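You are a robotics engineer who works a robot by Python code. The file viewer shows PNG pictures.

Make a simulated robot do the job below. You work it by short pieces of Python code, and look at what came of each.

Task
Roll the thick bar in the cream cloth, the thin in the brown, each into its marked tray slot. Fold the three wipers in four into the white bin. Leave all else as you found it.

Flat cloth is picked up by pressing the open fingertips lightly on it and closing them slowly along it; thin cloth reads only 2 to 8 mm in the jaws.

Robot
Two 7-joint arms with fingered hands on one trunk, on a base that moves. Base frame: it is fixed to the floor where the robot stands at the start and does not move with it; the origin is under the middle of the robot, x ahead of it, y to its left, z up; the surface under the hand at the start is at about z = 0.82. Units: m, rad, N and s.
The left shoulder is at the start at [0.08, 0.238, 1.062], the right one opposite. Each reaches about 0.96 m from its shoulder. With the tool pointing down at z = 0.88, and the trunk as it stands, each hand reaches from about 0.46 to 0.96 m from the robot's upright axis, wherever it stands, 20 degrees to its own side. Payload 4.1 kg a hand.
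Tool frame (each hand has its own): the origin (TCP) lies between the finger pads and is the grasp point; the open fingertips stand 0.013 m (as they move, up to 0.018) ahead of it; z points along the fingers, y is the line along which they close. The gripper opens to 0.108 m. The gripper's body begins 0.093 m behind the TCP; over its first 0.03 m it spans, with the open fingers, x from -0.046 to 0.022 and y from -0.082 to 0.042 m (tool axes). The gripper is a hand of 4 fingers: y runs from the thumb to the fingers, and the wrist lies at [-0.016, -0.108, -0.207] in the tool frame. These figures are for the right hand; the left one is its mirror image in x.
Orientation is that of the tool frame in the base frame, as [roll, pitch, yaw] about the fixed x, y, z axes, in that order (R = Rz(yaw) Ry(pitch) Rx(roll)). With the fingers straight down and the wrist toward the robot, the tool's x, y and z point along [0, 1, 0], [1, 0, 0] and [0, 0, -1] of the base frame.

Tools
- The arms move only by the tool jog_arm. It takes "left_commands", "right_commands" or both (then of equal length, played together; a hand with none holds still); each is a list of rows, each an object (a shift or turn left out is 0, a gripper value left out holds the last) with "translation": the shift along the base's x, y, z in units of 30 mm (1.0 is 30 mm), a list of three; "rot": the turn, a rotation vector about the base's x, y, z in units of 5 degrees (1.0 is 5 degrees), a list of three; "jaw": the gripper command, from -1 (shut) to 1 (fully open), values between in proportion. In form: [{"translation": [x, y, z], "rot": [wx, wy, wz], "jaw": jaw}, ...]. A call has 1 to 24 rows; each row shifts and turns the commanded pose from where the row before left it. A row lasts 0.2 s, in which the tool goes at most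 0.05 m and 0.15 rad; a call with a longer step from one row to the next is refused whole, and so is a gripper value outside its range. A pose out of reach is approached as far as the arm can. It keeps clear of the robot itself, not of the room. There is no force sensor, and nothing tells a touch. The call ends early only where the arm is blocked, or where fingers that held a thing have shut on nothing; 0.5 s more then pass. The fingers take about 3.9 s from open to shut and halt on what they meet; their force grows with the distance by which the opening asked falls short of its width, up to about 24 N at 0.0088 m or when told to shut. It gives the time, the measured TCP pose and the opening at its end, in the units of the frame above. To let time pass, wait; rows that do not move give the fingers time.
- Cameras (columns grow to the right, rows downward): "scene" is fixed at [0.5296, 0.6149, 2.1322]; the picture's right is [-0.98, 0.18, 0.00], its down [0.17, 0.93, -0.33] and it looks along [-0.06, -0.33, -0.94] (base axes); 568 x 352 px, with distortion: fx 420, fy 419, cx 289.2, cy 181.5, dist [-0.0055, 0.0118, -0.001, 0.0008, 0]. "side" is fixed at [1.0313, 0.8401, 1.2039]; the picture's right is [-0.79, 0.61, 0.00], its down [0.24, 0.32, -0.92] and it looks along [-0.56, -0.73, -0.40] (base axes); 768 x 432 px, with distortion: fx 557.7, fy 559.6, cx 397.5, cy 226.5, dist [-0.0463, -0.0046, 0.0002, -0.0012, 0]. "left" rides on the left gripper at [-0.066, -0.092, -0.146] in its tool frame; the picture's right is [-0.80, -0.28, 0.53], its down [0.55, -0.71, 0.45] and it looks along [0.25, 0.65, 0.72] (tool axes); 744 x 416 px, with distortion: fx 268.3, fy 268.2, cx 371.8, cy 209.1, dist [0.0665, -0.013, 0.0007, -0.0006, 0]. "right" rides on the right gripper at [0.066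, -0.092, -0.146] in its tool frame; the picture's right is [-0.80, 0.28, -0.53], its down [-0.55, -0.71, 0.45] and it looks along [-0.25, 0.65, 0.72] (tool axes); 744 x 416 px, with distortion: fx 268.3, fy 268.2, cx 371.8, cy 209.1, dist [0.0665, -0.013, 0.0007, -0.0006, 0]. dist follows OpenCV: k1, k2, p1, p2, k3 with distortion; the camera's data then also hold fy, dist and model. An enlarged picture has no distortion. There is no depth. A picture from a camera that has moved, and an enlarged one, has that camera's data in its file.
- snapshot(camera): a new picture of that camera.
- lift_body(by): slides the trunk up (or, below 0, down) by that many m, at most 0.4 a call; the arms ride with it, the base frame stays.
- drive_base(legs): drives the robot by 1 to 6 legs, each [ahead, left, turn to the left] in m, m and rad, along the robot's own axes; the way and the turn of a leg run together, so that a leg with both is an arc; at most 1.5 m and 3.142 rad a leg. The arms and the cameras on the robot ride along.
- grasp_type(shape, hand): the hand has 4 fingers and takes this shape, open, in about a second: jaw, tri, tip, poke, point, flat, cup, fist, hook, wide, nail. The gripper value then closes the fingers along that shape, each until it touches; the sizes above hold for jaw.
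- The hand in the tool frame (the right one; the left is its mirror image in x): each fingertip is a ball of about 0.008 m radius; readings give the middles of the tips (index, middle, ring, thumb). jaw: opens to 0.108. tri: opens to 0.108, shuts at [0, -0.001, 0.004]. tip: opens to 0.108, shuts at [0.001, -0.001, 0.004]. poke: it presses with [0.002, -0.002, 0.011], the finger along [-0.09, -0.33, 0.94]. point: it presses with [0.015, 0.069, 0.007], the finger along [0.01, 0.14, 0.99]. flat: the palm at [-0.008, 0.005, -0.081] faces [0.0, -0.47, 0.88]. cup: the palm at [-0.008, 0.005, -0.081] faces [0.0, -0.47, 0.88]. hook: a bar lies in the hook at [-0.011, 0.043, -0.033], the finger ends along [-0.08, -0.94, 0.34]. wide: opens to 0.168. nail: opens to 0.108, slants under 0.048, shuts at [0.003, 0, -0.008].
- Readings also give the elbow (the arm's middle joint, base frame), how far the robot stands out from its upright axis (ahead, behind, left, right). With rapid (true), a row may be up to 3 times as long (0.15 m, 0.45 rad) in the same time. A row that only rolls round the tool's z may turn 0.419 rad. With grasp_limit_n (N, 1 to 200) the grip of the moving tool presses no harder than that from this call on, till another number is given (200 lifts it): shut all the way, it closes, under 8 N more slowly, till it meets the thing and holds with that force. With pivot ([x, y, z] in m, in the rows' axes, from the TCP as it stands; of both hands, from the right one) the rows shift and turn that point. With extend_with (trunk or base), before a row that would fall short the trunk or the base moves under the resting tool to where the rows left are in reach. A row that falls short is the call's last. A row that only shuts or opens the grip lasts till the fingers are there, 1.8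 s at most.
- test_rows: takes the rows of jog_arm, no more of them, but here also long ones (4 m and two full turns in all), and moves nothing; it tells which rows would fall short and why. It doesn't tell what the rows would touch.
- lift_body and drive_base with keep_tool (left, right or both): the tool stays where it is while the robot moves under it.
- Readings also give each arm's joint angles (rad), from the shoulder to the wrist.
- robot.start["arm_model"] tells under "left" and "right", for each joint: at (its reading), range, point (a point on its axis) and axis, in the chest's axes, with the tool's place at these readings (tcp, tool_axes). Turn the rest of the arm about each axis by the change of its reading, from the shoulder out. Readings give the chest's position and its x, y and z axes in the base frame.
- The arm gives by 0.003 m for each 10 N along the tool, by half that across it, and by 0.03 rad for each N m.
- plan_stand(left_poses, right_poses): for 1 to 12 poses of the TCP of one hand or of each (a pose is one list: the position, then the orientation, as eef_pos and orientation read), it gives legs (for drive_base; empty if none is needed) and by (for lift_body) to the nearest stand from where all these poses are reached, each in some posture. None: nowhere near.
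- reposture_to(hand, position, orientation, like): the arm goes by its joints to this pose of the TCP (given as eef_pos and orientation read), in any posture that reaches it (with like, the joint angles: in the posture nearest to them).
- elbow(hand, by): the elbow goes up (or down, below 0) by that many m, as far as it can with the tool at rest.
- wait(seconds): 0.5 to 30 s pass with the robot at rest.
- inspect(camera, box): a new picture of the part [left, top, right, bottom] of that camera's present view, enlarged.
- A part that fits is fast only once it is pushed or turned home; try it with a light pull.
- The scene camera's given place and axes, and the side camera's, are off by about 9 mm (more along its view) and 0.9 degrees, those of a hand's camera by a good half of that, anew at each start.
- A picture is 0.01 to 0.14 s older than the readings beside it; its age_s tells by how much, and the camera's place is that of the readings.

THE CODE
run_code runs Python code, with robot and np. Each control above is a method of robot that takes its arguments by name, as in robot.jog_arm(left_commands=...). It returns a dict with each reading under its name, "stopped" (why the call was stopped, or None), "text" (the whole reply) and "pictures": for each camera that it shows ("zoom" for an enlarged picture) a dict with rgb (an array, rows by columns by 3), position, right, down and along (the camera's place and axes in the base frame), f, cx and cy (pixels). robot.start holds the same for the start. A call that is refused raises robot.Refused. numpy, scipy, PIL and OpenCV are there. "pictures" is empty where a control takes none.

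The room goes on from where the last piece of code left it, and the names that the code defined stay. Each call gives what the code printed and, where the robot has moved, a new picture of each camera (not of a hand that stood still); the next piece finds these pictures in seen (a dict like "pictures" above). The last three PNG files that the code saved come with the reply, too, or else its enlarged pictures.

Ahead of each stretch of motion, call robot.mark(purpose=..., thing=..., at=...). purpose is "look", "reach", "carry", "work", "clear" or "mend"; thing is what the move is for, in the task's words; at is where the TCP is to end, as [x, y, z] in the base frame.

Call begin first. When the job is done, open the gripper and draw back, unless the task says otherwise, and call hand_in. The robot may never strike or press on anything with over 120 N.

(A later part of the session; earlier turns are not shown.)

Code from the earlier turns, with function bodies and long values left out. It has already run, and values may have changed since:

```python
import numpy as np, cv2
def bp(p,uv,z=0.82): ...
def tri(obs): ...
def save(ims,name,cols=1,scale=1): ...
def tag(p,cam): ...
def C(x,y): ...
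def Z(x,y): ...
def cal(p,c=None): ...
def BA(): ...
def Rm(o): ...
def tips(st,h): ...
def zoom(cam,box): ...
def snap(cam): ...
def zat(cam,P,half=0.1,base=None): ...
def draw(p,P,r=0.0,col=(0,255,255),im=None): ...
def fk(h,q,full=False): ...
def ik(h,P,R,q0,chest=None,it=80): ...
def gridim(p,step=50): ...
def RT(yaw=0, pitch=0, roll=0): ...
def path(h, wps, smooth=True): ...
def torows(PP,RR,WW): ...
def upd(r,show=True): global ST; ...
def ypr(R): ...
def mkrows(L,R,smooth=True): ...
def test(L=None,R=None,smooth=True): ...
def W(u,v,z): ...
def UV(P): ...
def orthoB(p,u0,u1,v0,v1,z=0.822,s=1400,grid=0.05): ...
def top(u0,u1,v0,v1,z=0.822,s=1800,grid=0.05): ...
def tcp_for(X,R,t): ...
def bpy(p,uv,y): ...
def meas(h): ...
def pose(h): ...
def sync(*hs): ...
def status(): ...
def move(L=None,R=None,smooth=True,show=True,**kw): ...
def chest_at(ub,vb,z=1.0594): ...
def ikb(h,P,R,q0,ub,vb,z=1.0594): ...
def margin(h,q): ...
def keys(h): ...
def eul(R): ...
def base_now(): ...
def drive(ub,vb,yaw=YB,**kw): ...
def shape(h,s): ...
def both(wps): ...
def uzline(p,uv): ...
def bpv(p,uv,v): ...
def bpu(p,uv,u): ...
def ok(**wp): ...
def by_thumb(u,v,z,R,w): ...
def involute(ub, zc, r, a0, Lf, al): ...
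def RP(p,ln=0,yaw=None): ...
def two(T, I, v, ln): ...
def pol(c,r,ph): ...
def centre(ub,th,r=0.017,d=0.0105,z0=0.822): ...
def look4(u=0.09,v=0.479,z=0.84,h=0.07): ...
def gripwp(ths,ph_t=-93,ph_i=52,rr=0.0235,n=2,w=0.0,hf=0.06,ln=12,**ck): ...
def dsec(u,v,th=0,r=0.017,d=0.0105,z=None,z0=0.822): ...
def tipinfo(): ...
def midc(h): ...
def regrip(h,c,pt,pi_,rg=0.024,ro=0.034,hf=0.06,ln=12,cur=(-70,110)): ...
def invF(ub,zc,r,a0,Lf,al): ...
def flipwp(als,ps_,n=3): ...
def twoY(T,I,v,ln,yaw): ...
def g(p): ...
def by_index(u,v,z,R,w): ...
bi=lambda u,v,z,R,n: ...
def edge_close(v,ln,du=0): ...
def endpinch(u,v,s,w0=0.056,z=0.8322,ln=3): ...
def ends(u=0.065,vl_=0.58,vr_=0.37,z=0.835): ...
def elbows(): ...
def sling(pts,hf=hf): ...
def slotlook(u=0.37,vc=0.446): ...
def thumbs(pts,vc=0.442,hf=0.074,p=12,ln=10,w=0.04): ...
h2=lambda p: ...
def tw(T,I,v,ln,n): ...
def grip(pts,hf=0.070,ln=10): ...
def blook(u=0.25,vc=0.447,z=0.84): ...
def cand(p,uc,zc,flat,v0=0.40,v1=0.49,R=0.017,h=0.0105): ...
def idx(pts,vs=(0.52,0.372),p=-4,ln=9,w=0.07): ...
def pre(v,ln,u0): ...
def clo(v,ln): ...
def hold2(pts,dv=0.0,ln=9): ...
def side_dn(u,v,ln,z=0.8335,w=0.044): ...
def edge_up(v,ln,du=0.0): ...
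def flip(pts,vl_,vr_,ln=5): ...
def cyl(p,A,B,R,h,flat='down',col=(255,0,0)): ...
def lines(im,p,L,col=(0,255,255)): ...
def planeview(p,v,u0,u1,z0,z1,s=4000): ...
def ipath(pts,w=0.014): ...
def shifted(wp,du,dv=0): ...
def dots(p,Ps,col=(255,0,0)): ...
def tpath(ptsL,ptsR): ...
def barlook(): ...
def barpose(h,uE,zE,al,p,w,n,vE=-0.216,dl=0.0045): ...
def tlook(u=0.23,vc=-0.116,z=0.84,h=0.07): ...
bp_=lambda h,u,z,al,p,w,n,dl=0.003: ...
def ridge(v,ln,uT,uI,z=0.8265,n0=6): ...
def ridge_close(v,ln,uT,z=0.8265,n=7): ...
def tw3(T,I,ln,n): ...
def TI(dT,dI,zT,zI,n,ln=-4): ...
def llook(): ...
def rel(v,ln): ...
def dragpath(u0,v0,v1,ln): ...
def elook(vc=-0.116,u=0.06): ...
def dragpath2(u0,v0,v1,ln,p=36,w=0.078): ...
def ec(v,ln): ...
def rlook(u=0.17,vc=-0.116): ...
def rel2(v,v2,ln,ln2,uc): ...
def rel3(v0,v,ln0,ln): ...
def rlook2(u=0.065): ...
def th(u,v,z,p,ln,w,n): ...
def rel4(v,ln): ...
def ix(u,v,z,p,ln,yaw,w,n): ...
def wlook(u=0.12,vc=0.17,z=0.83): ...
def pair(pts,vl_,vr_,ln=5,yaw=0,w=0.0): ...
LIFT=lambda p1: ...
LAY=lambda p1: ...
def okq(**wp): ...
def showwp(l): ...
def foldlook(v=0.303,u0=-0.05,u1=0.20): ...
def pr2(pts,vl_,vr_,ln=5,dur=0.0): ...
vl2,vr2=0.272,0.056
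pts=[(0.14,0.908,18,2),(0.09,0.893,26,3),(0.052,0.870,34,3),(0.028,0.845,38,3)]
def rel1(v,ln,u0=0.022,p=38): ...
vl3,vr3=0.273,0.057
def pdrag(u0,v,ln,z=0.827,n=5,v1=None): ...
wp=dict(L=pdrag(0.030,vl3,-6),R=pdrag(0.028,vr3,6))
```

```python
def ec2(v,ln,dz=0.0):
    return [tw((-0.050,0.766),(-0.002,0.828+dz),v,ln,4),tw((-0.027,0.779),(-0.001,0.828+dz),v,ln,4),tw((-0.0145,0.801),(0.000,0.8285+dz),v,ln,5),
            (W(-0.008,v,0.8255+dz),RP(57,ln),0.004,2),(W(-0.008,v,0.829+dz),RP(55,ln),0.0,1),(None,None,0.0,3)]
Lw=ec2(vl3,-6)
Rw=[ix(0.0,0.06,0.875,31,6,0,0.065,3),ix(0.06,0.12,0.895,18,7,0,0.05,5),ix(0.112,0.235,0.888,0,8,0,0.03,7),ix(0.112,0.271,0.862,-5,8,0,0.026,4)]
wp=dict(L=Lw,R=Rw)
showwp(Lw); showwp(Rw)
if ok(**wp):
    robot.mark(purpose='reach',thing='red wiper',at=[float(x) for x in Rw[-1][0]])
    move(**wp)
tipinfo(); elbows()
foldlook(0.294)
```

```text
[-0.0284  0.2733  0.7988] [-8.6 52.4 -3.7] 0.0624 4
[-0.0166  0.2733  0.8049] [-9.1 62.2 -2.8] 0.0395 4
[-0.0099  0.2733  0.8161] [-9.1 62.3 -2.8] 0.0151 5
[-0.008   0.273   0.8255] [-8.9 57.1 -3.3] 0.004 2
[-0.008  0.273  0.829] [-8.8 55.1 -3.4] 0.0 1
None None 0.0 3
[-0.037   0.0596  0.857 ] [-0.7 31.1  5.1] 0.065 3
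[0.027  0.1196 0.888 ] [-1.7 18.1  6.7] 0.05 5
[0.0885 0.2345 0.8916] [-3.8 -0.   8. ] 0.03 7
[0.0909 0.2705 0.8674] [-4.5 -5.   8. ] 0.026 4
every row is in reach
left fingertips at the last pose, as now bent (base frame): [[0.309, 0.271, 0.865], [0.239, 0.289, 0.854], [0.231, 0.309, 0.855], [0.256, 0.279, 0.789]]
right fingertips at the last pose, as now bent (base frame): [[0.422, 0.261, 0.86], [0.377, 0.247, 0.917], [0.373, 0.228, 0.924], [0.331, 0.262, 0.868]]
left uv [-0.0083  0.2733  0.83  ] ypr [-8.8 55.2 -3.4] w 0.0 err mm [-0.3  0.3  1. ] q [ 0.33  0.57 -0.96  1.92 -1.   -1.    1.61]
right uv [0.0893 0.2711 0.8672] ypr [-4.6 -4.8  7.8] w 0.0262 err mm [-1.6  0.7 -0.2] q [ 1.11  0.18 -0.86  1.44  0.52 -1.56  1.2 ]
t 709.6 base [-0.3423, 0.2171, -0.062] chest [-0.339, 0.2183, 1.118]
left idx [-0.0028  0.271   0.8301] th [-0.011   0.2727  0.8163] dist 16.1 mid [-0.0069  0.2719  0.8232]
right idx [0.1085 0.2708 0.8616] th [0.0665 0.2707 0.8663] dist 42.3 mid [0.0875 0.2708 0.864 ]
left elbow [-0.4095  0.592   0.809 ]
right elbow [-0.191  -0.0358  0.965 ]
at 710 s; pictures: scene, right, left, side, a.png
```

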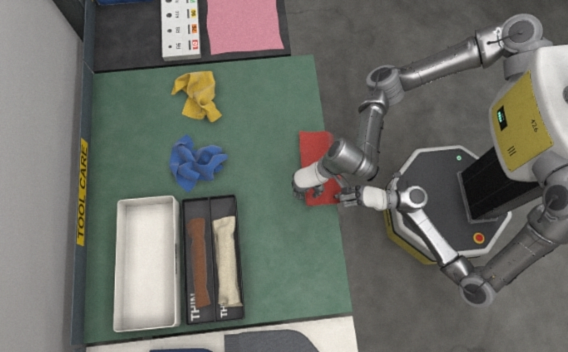

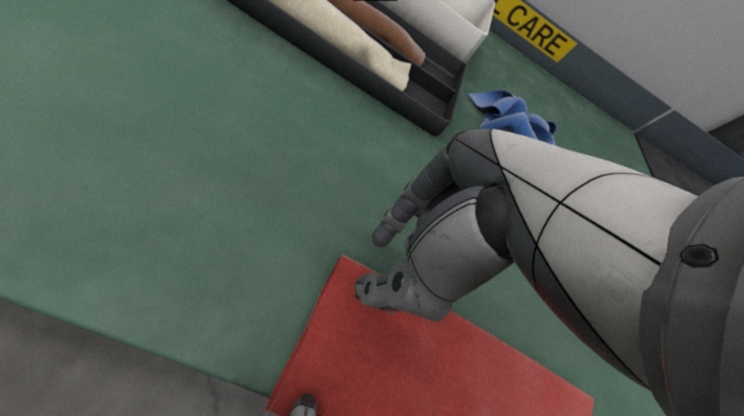

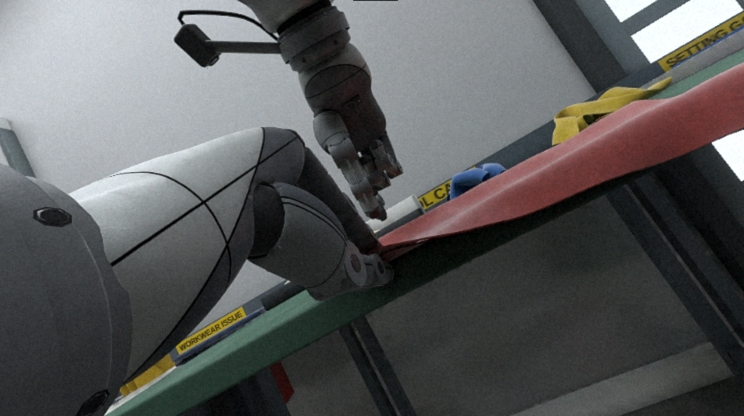

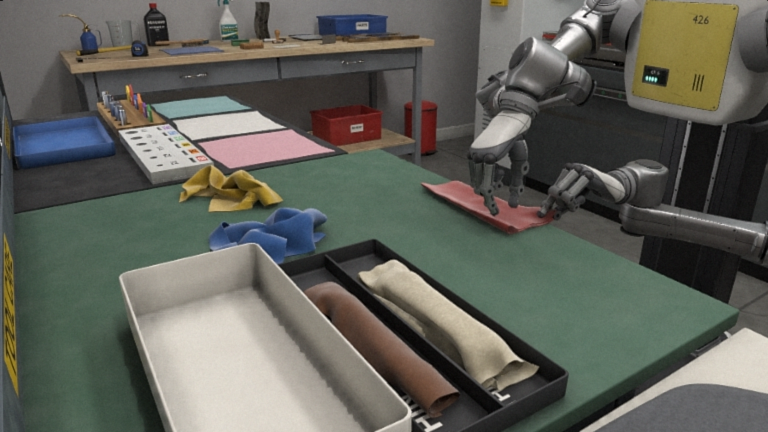

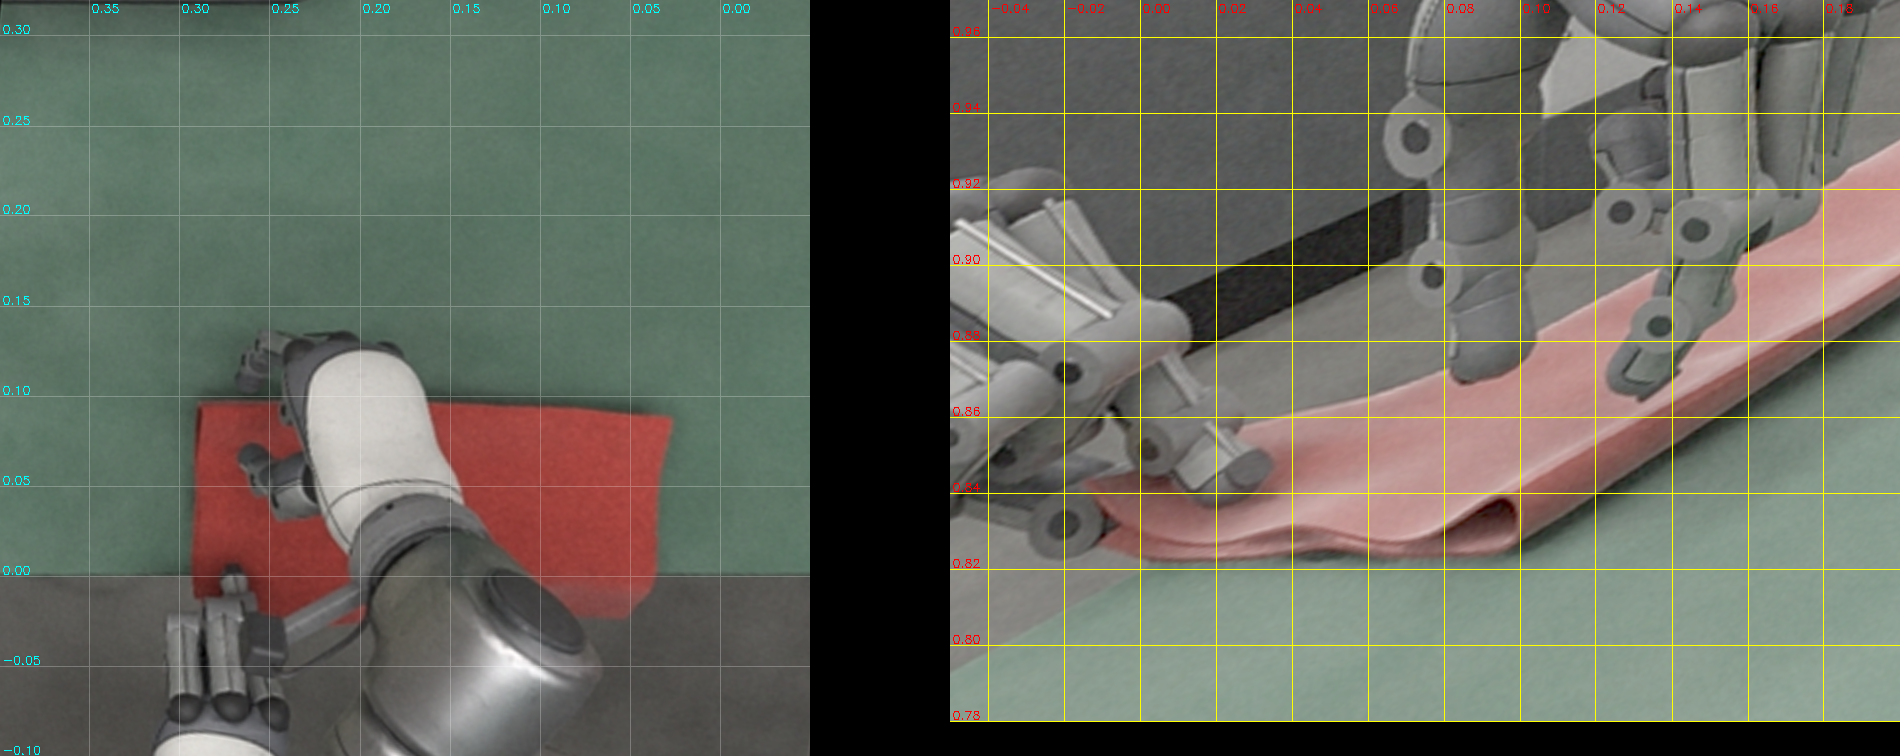

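```python
vf=0.272
Rw=[ix(0.109,vf,0.8298,-6,8,0,0.026,4),ix(0.098,vf,0.8298,-8,8,0,0.012,3),(W(0.080,vf,0.836),RP(-9,8),0.0,3),(None,None,0.0,3)]
showwp(Rw)
wp=dict(R=Rw)
if okq(**wp):
    robot.mark(purpose='reach',thing='red wiper',at=[float(x) for x in Rw[-2][0]])
    move(**wp)
tipinfo()
z1=zat('side',W(0.06,0.28,0.84),0.07)
save([z1],'a.png')
```

```text
[0.088  0.2715 0.8356] [-4.7 -6.1  8. ] 0.026 4
[0.0841 0.2715 0.8353] [-5.  -8.1  7.9] 0.012 3
[0.08  0.272 0.836] [-5.1 -9.1  7.9] 0.0 3
None None 0.0 3
left uv [-0.0085  0.2731  0.8297] ypr [-8.8 55.2 -3.4] w 0.0 err mm [-0.5  0.2  0.7] q [ 0.33  0.57 -0.96  1.92 -1.   -1.    1.61]
right uv [0.0796 0.271  0.8368] ypr [-5.1 -9.2  7.7] w 0.0 err mm [-0.5 -0.9  0.8] q [ 1.08  0.16 -0.86  1.4   0.55 -1.56  1.18]
t 713.5 base [-0.3423, 0.2171, -0.062] chest [-0.3391, 0.2182, 1.118]
left idx [-0.0015  0.2693  0.8296] th [-0.0102  0.2725  0.8181] dist 14.8 mid [-0.0058  0.2709  0.8238]
right idx [0.0852 0.2735 0.831 ] th [0.0694 0.273  0.8343] dist 16.1 mid [0.0773 0.2732 0.8326]
at 714 s; pictures: scene, right, side, a.png
```

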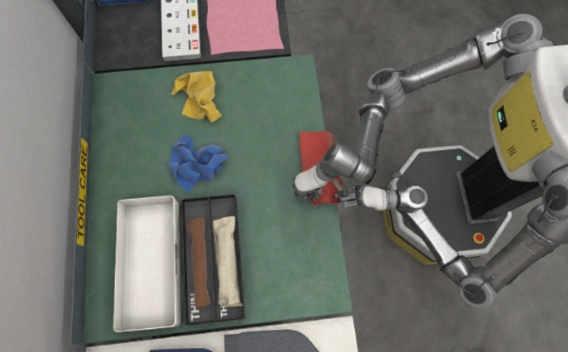

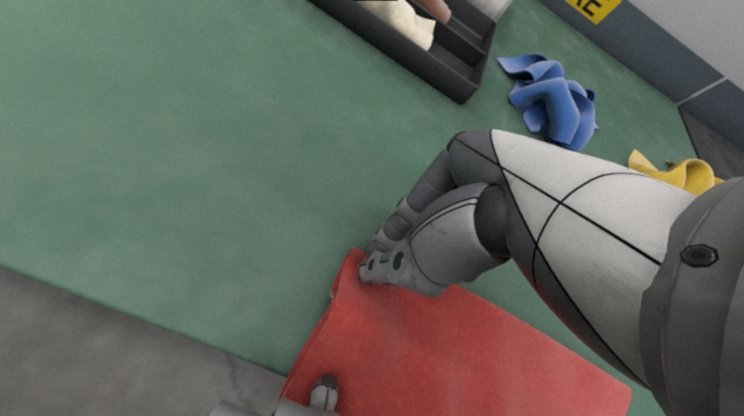

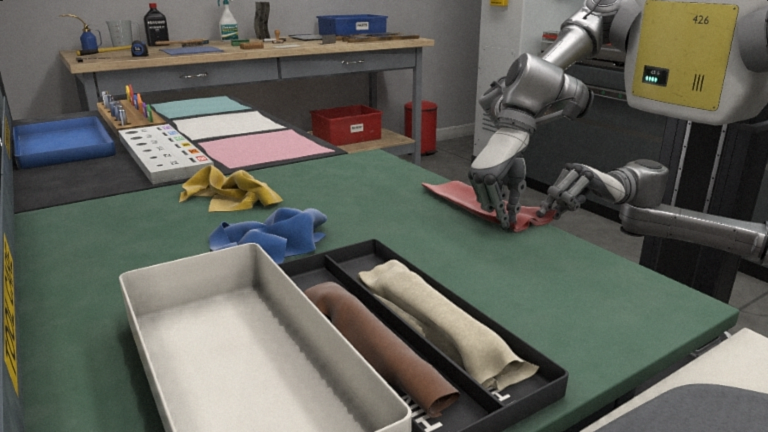

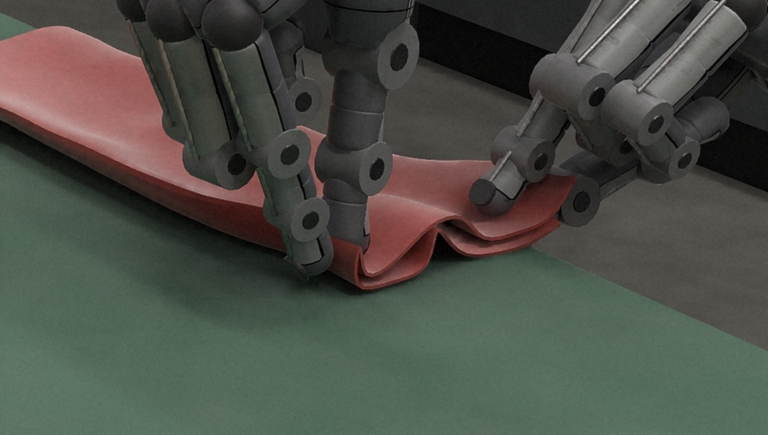

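```python
arc=[(0.268,0.022,0.0,2),(0.245,0.058,0.2,3),(0.20,0.088,0.5,3),(0.15,0.092,0.8,3),(0.10,0.070,1.0,3)]
Lw=[(W(-0.008,v,0.829+h),RP(55-9*f,-6+21*f),0.0,n) for v,h,f,n in arc]
Rw=[(W(0.080+min(0.009,h*0.3),v,0.836+h-0.003*f),RP(-9+3*f,8+15*f),0.0,n) for v,h,f,n in arc]
wp=dict(L=Lw,R=Rw)
if okq(**wp):
    robot.mark(purpose='work',thing='red wiper',at=[float(x) for x in W(-0.008,0.052,0.85)])
    move(**wp)
tipinfo()
z1=zat('side',W(0.04,0.14,0.86),0.12)
a=top(-0.10,0.22,-0.08,0.33,0.822,1800,0.05)
save([a,z1],'a.png',2)
```

```text
left uv [-0.0077  0.0983  0.8998] ypr [ 7.2 47.1 10.5] w 0.0 err mm [ 0.2 -1.7  0.8] q [ 0.69 -0.01 -1.07  1.65 -0.87 -1.65  1.08]
right uv [0.0879 0.0974 0.9042] ypr [-6.4 -6.7 22.7] w 0.0 err mm [-1.3 -2.5  1.2] q [ 0.89  0.54 -0.58  1.78  0.78 -1.48  1.11]
t 722.7 base [-0.3423, 0.2171, -0.062] chest [-0.3387, 0.2156, 1.118]
left idx [-0.0014  0.0975  0.8994] th [-0.0106  0.098   0.8889] dist 14.0 mid [-0.006   0.0978  0.8942]
right idx [0.0939 0.101  0.8995] th [0.0779 0.1003 0.9019] dist 16.2 mid [0.0859 0.1006 0.9007]
at 723 s; pictures: scene, right, left, side, a.png
```

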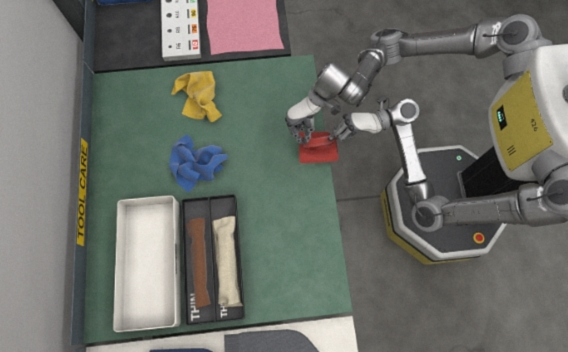

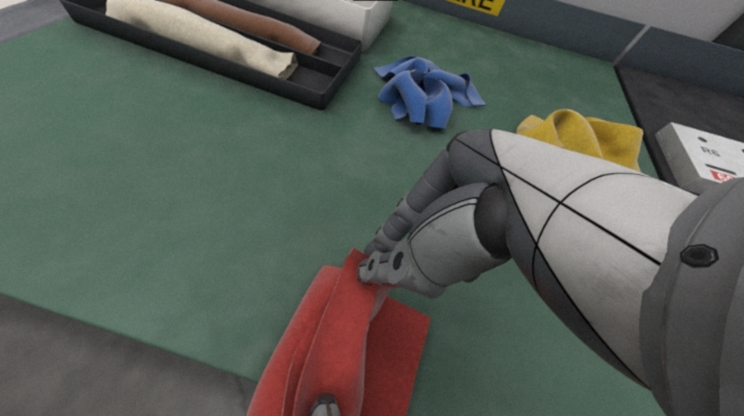

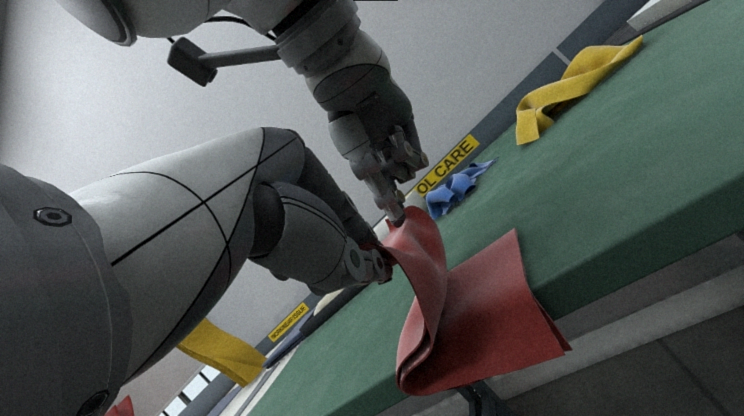

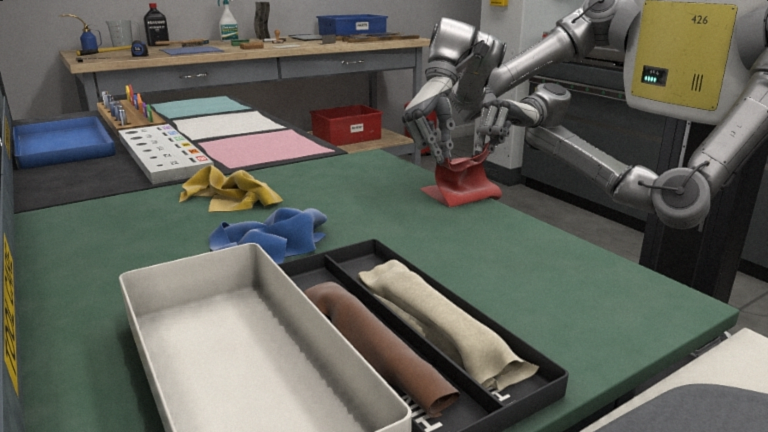

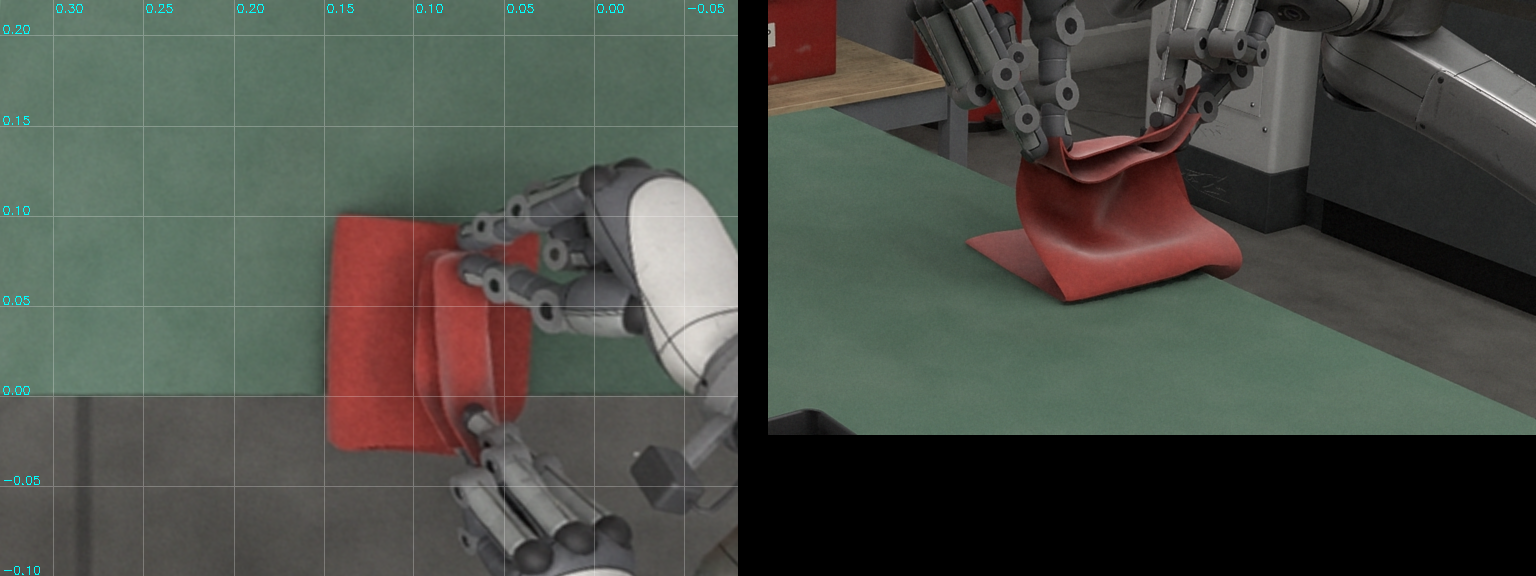

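```python
arc=[(0.072,0.056,0.5,3),(0.052,0.038,1.0,3)]
for lL,lR in [(32,42),(25,42),(15,42),(15,35)]:
    Lw=[(W(-0.008,v,0.829+h+0.004*f),RP(46,15+(lL-15)*f),0.0,n) for v,h,f,n in arc]
    Rw=[(W(0.089,v-0.004*f,0.833+h),RP(-6,23+(lR-23)*f),0.0,n) for v,h,f,n in arc]
    wp=dict(L=Lw,R=Rw)
    print(lL,lR,ok(**wp))
elbows()
```

```text
every row is in reach
left fingertips at the last pose, as now bent (base frame): [[0.271, 0.052, 0.871], [0.22, 0.03, 0.91], [0.207, 0.041, 0.92], [0.262, 0.054, 0.861]]
right fingertips at the last pose, as now bent (base frame): [[0.368, 0.046, 0.869], [0.361, -0.008, 0.913], [0.356, -0.026, 0.907], [0.352, 0.045, 0.87]]
32 42 True
every row is in reach
left fingertips at the last pose, as now bent (base frame): [[0.271, 0.052, 0.871], [0.218, 0.037, 0.911], [0.207, 0.051, 0.92], [0.262, 0.054, 0.861]]
right fingertips at the last pose, as now bent (base frame): [[0.368, 0.046, 0.869], [0.361, -0.008, 0.913], [0.356, -0.026, 0.907], [0.352, 0.045, 0.87]]
25 42 True
every row is in reach
left fingertips at the last pose, as now bent (base frame): [[0.271, 0.051, 0.871], [0.217, 0.048, 0.913], [0.208, 0.064, 0.92], [0.262, 0.053, 0.861]]
right fingertips at the last pose, as now bent (base frame): [[0.368, 0.046, 0.869], [0.361, -0.008, 0.913], [0.356, -0.026, 0.907], [0.352, 0.045, 0.87]]
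15 42 True
every row is in reach
left fingertips at the last pose, as now bent (base frame): [[0.271, 0.051, 0.871], [0.217, 0.048, 0.913], [0.208, 0.064, 0.92], [0.262, 0.053, 0.861]]
right fingertips at the last pose, as now bent (base frame): [[0.368, 0.045, 0.868], [0.361, -0.003, 0.919], [0.357, -0.021, 0.915], [0.352, 0.045, 0.87]]
15 35 True
left elbow [-0.3054  0.3554  0.826 ]
right elbow [-0.2315 -0.1949  0.94  ]
at 723 s; pictures: scene, side
```

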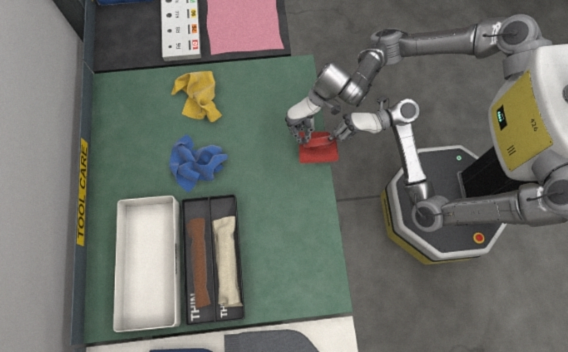

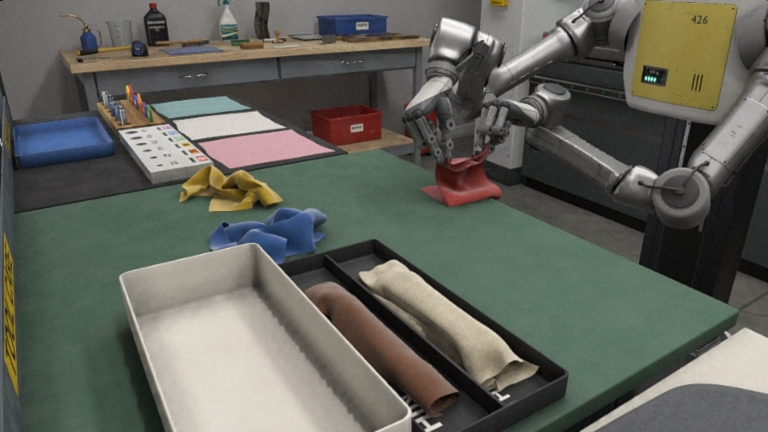

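```python
lL,lR=30,42
Lw=[(W(-0.008,v,0.829+h+0.004*f),RP(46,15+(lL-15)*f),0.0,n) for v,h,f,n in arc]
Rw=[(W(0.089,v-0.004*f,0.833+h),RP(-6,23+(lR-23)*f),0.0,n) for v,h,f,n in arc]
move(L=Lw,R=Rw)
tipinfo()
def pk(u=0.04,v=0.10,h=0.10):
    z1=zat('side',W(u,v,0.85),h)
    a=top(u-0.13,u+0.13,v-0.15,v+0.15,0.825,2400,0.05)
    save([a,z1],'a.png',2)
pk()
```

```text
left uv [-0.0075  0.0501  0.8721] ypr [18.9 50.5 20.5] w 0.0 err mm [ 0.4 -1.9  1.1] q [ 0.89 -0.15 -1.26  1.27 -0.74 -1.9   1.22]
right uv [0.0878 0.0451 0.8721] ypr [-9.2 -8.1 41.5] w 0.0 err mm [-1.4 -2.8  1.1] q [ 0.66  0.59 -0.39  1.78  0.93 -1.22  1.02]
t 725.0 base [-0.3423, 0.2171, -0.062] chest [-0.339, 0.2149, 1.118]
left idx [-0.0012  0.0506  0.8717] th [-0.0104  0.0513  0.8612] dist 14.0 mid [-0.0058  0.0509  0.8664]
right idx [0.094  0.0498 0.8688] th [0.0779 0.049  0.8709] dist 16.3 mid [0.086  0.0494 0.8698]
at 726 s; pictures: scene, right, left, side, a.png
```

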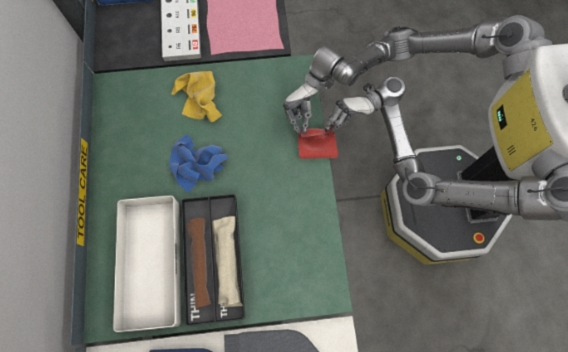

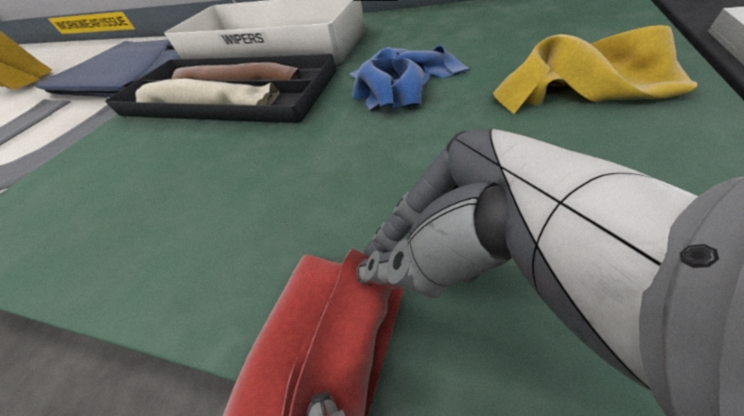

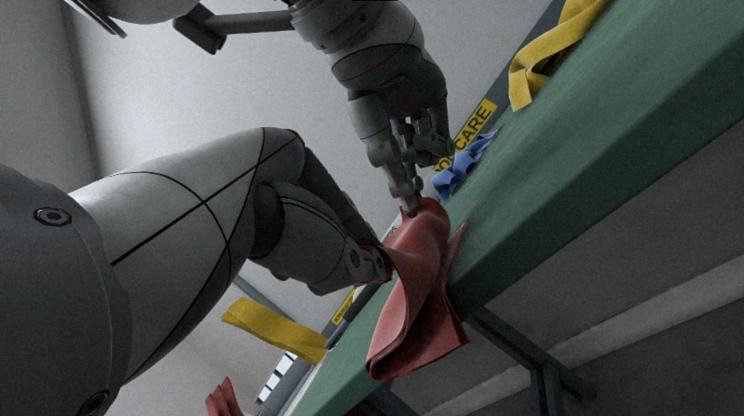

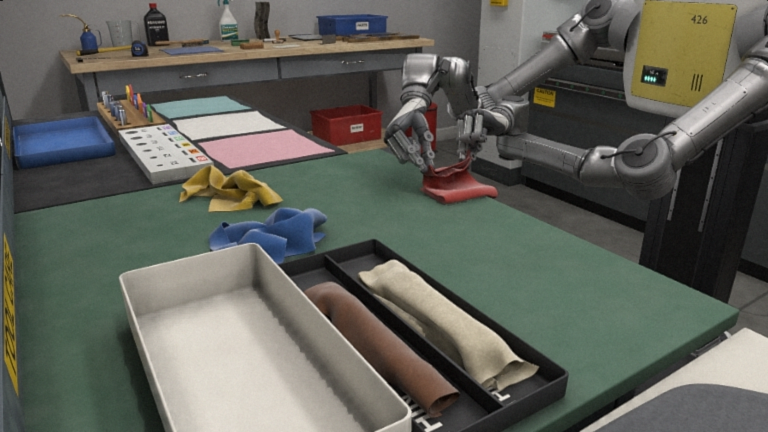

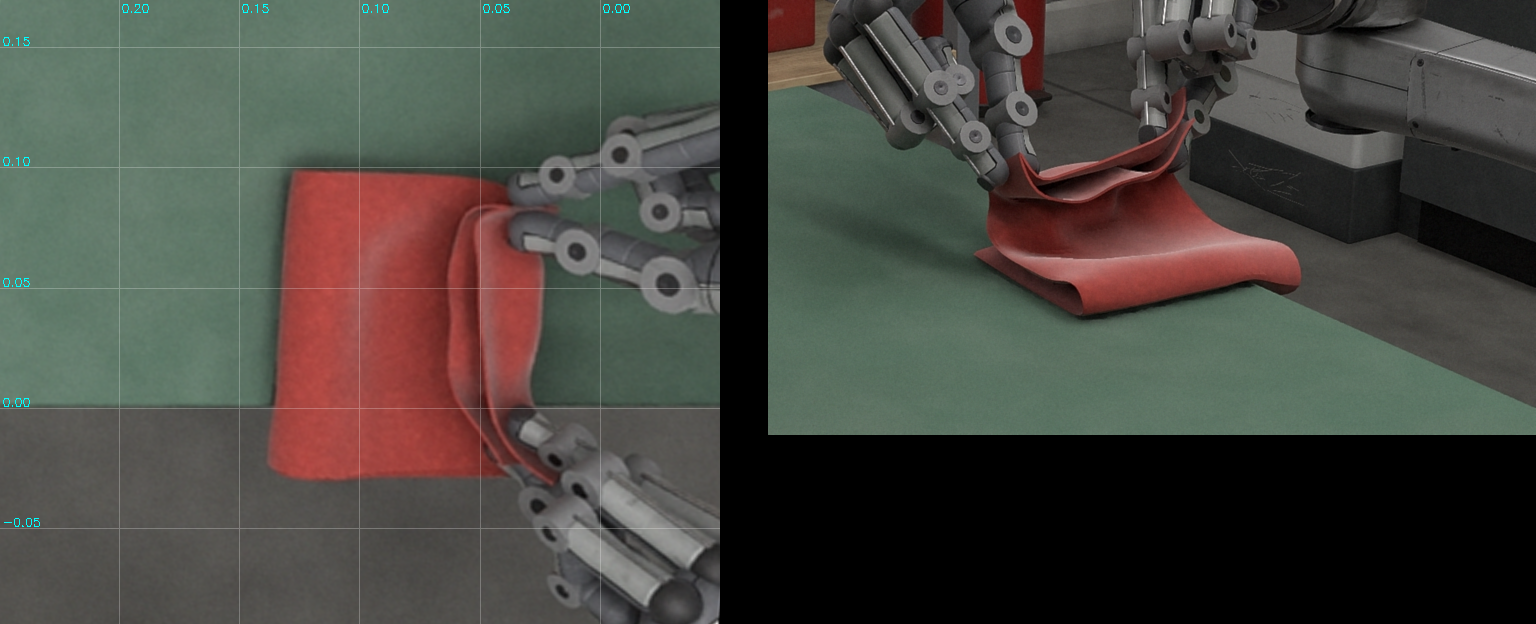

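```python
def side_pair(pts,uL=-0.008,uR=0.089):
    # pts: (v,h,pL,lnL,pR,lnR,n)
    return dict(L=[(W(uL,v,0.829+h),RP(pL,lL),0.0,n) for v,h,pL,lL,pR,lR,n in pts],R=[(W(uR,v,0.833+h),RP(pR,lR),0.0,n) for v,h,pL,lL,pR,lR,n in pts])
for pR in (-6,4):
    up=[(0.10,0.10,48,15,-4,25,3),(0.17,0.18,50,4,pR,14,4),(0.27,0.25,52,-4,pR,8,5)]
    print(pR); ok(**side_pair(up))
print(robot.start['text'][:1500])
```

```text
-6
every row is in reach
left fingertips at the last pose, as now bent (base frame): [[0.285, 0.267, 1.08], [0.23, 0.287, 1.115], [0.225, 0.306, 1.118], [0.277, 0.269, 1.068]]
right fingertips at the last pose, as now bent (base frame): [[0.382, 0.265, 1.078], [0.38, 0.245, 1.146], [0.376, 0.226, 1.15], [0.366, 0.265, 1.081]]
4
every row is in reach
left fingertips at the last pose, as now bent (base frame): [[0.285, 0.267, 1.08], [0.23, 0.287, 1.115], [0.225, 0.306, 1.118], [0.277, 0.269, 1.068]]
right fingertips at the last pose, as now bent (base frame): [[0.383, 0.265, 1.079], [0.369, 0.246, 1.146], [0.364, 0.227, 1.15], [0.367, 0.265, 1.079]]
time: 0.0
left_eef_pos: [0.5017, 0.3572, 0.9633]
left_orientation: [-3.14, 0.002, 1.571]
left_gripper_width: 0.1076
left_shape: jaw
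left_fingertips: [[-0.009, 0.0603, 0.004], [0.0103, 0.0618, 0.0038], [0.0273, 0.0621, 0.0004], [0.0073, -0.061, 0.0024]]
left_joint angles: [0.492, 1.124, 0.059, 2.484, 1.152, -1.88, 0.929]
left_elbow: [0.23, 0.571, 0.942]
right_eef_pos: [0.672, -0.0568, 0.9952]
right_orientation: [-3.14, 0.0, 1.569]
right_gripper_width: 0.1078
right_shape: jaw
right_fingertips: [[0.0088, 0.0607, 0.0044], [-0.0105, 0.0627, 0.0041], [-0.0279, 0.0619, -0.0008], [-0.0073, -0.0612, 0.0019]]
right_joint angles: [1.635, 0.82, -1.127, 1.562, -1.944, 1.477, -2.058]
right_elbow: [0.436, -0.38, 1.165]
trunk travel left (down, up): [-0.566, 0.374]
robot x, y, heading: [0.0026, 0.0022, -0.001]
stands out: [0.75, 0.29, 0.66, 0.45]
chest position: [0.0042, 0.0012, 1.0595]
chest axes: [[1.0, 0.0, -0.004], [0.0, 1.0, -0.0011], [0.004, 0.0011, 1.0]]
at 726 s; pictures: scene, side
```

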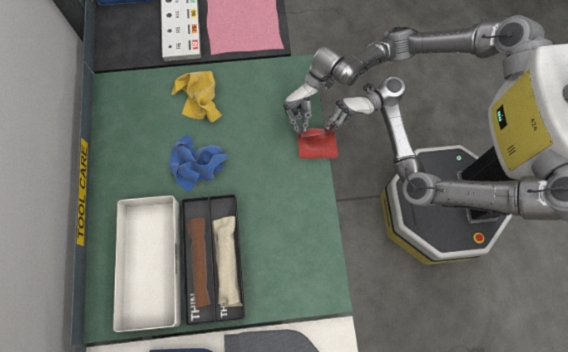

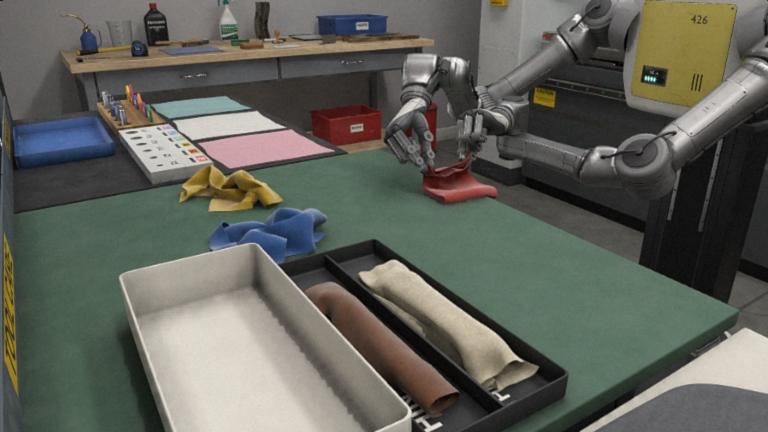

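```python
def sp(pts):
    # pts: (du,v,h,pL,lnL,pR,lnR,n)
    return dict(L=[(W(-0.008+du,v,0.829+h),RP(pL,lL),0.0,n) for du,v,h,pL,lL,pR,lR,n in pts],R=[(W(0.089+du,v,0.833+h),RP(pR,lR),0.0,n) for du,v,h,pL,lL,pR,lR,n in pts])
up=[(0.0,0.105,0.10,47,15,-5,26,3),(0.015,0.18,0.18,48,3,-3,14,4),(0.035,0.29,0.245,48,-6,-2,6,5)]
wp=sp(up)
if okq(**wp):
    robot.mark(purpose='mend',thing='red wiper',at=[float(x) for x in wp['L'][-1][0]])
    move(**wp)
tipinfo(); elbows()
z1=zat('side',W(0.07,0.27,0.95),0.17)
save([z1],'a.png')
```

```text
left uv [0.0269 0.2913 1.0747] ypr [-8.5 48.2 -4. ] w 0.0 err mm [-0.   1.4  0.7] q [ 0.78  0.61 -0.7   2.29 -0.18 -1.47  1.08]
right uv [0.1238 0.2906 1.0783] ypr [-4.1 -2.2  5.7] w 0.0 err mm [-0.2  0.6  0.3] q [ 1.56  0.22 -0.83  1.23  0.82 -1.66  1.16]
t 729.2 base [-0.3423, 0.2172, -0.062] chest [-0.3384, 0.219, 1.1152]
left idx [0.0327 0.2889 1.075 ] th [0.0241 0.2896 1.0639] dist 14.1 mid [0.0284 0.2892 1.0694]
right idx [0.1294 0.293  1.0729] th [0.1139 0.2924 1.0745] dist 15.6 mid [0.1216 0.2927 1.0737]
left elbow [-0.2612  0.5778  0.915 ]
right elbow [-1.543e-01 -3.000e-04  1.135e+00]
at 730 s; pictures: scene, right, left, side, a.png
```

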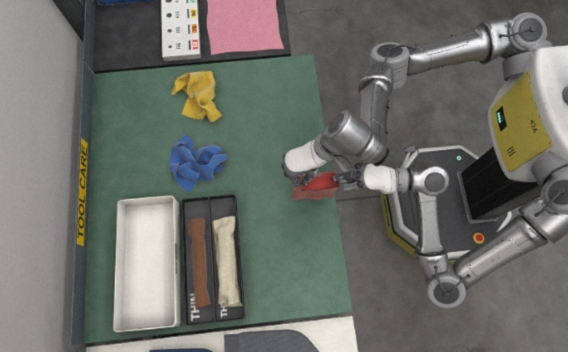

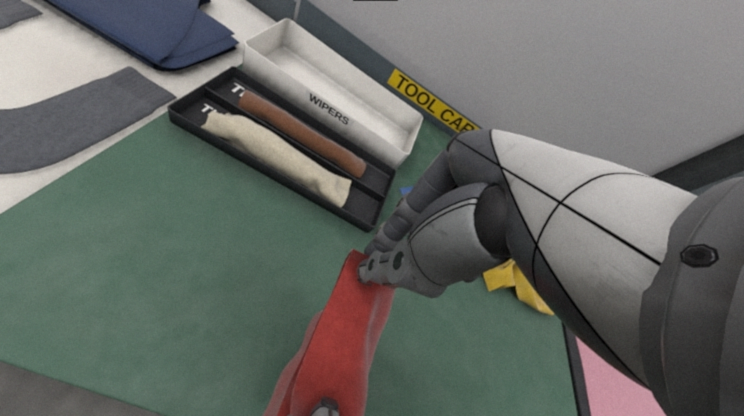

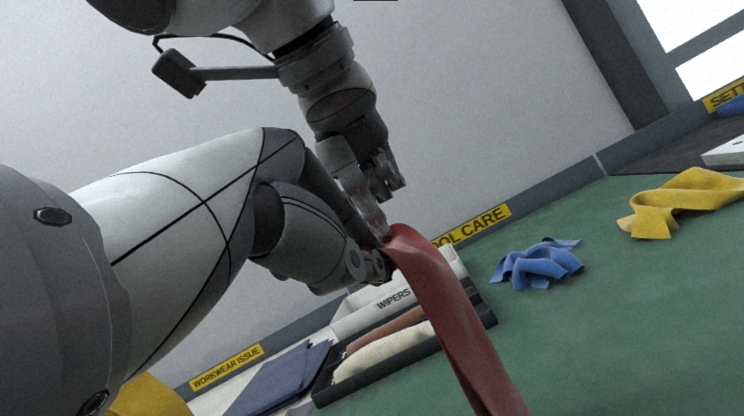

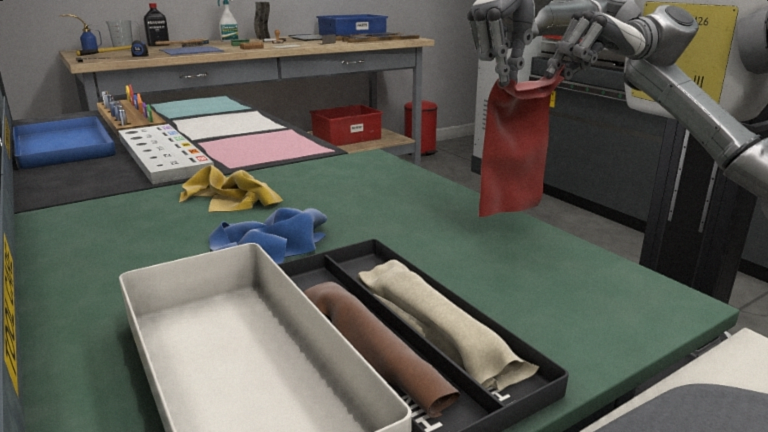

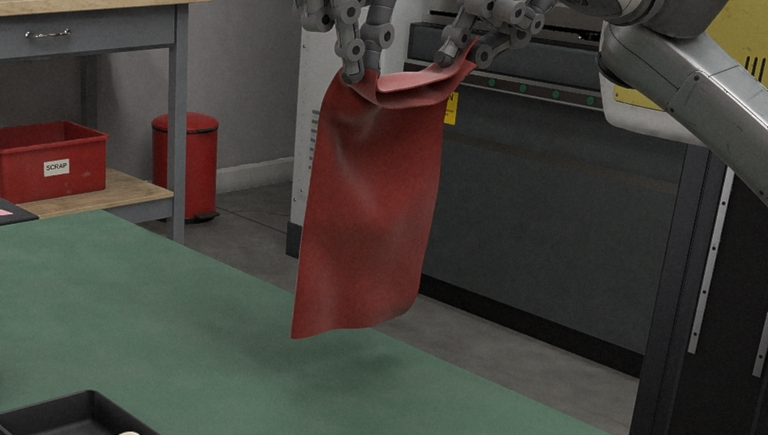

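```python
z2=zat('scene',W(0.07,0.25,0.92),0.10)
save([z2],'a.png',1,1.5)
for uv in [(291,338),(410,312),(372,327)]:
    for v in (0.24,0.255,0.27):
        print(uv,v,np.round(bpv(cal(z1),uv,v),3))
```

```text
(291, 338) 0.24 [0.128 0.24  0.85 ]
(291, 338) 0.255 [0.141 0.255 0.859]
(291, 338) 0.27 [0.154 0.27  0.867]
(410, 312) 0.24 [-0.012  0.24   0.845]
(410, 312) 0.255 [0.005 0.255 0.853]
(410, 312) 0.27 [0.022 0.27  0.861]
(372, 327) 0.24 [0.034 0.24  0.84 ]
(372, 327) 0.255 [0.05  0.255 0.849]
(372, 327) 0.27 [0.065 0.27  0.857]
at 735 s; pictures: a.png
```

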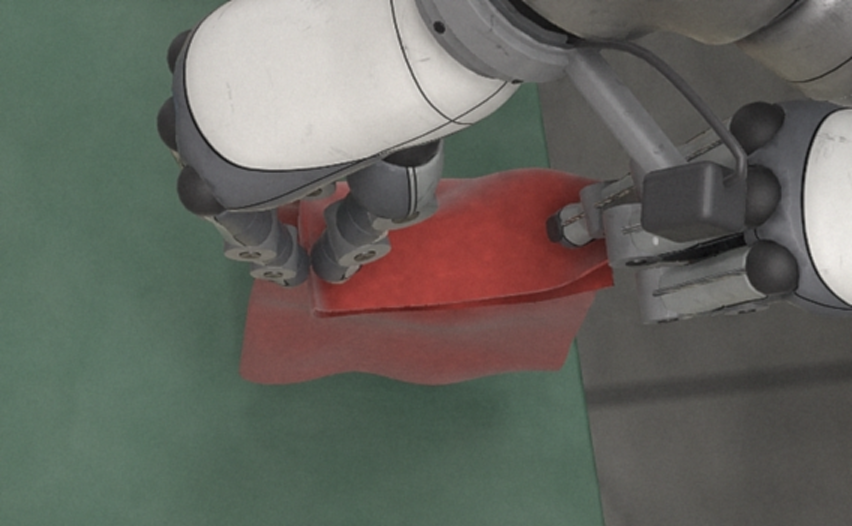

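```python
for a_,b_ in [((291,338),(241/1.5,378/1.5)),((410,312),(562/1.5,369/1.5))]:
    P,e=tri([(cal(z1),a_),(cal(z2),b_)]); print(np.round(UV(P),3),np.round(e,4))
```

```text
[0.146 0.268 0.863] [0.0055 0.0055]
[0.018 0.276 0.861] [0.0069 0.0069]
at 735 s; pictures: none, as the robot has not moved
```

```python
lay2=[(0.035,0.275,0.218,48,-5,-2,7,2),(0.035,0.225,0.182,47,-3,-3,8,3),(0.035,0.165,0.132,46,0,-4,10,3),(0.035,0.125,0.088,45,2,-5,12,3),(0.035,0.112,0.066,44,2,-5,12,2)]
wp=sp(lay2)
if okq(**wp):
    robot.mark(purpose='work',thing='red wiper',at=[float(x) for x in wp['L'][-1][0]])
    move(**wp)
tipinfo(); elbows()
pk(0.07,0.16,0.13)
```

```text
left uv [0.0277 0.1117 0.8962] ypr [-2.5 44.2  1.5] w 0.0 err mm [ 0.7 -0.3  1.2] q [ 0.75  0.18 -1.09  1.76 -0.63 -1.5   1.28]
right uv [0.124  0.1104 0.8993] ypr [-4.6 -5.  11.9] w 0.0 err mm [-0.1 -1.6  0.3] q [ 1.05  0.53 -0.77  1.61  0.76 -1.46  1.09]
t 742.3 base [-0.3423, 0.2171, -0.062] chest [-0.3383, 0.2163, 1.1181]
left idx [0.0338 0.1099 0.8959] th [0.0243 0.1107 0.8855] dist 14.1 mid [0.029  0.1103 0.8907]
right idx [0.1293 0.1134 0.8939] th [0.114  0.1126 0.8962] dist 15.5 mid [0.1216 0.113  0.895 ]
left elbow [-0.2738  0.4227  0.849 ]
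right elbow [-0.1988 -0.1737  0.988 ]
at 744 s; pictures: scene, right, left, side, a.png
```

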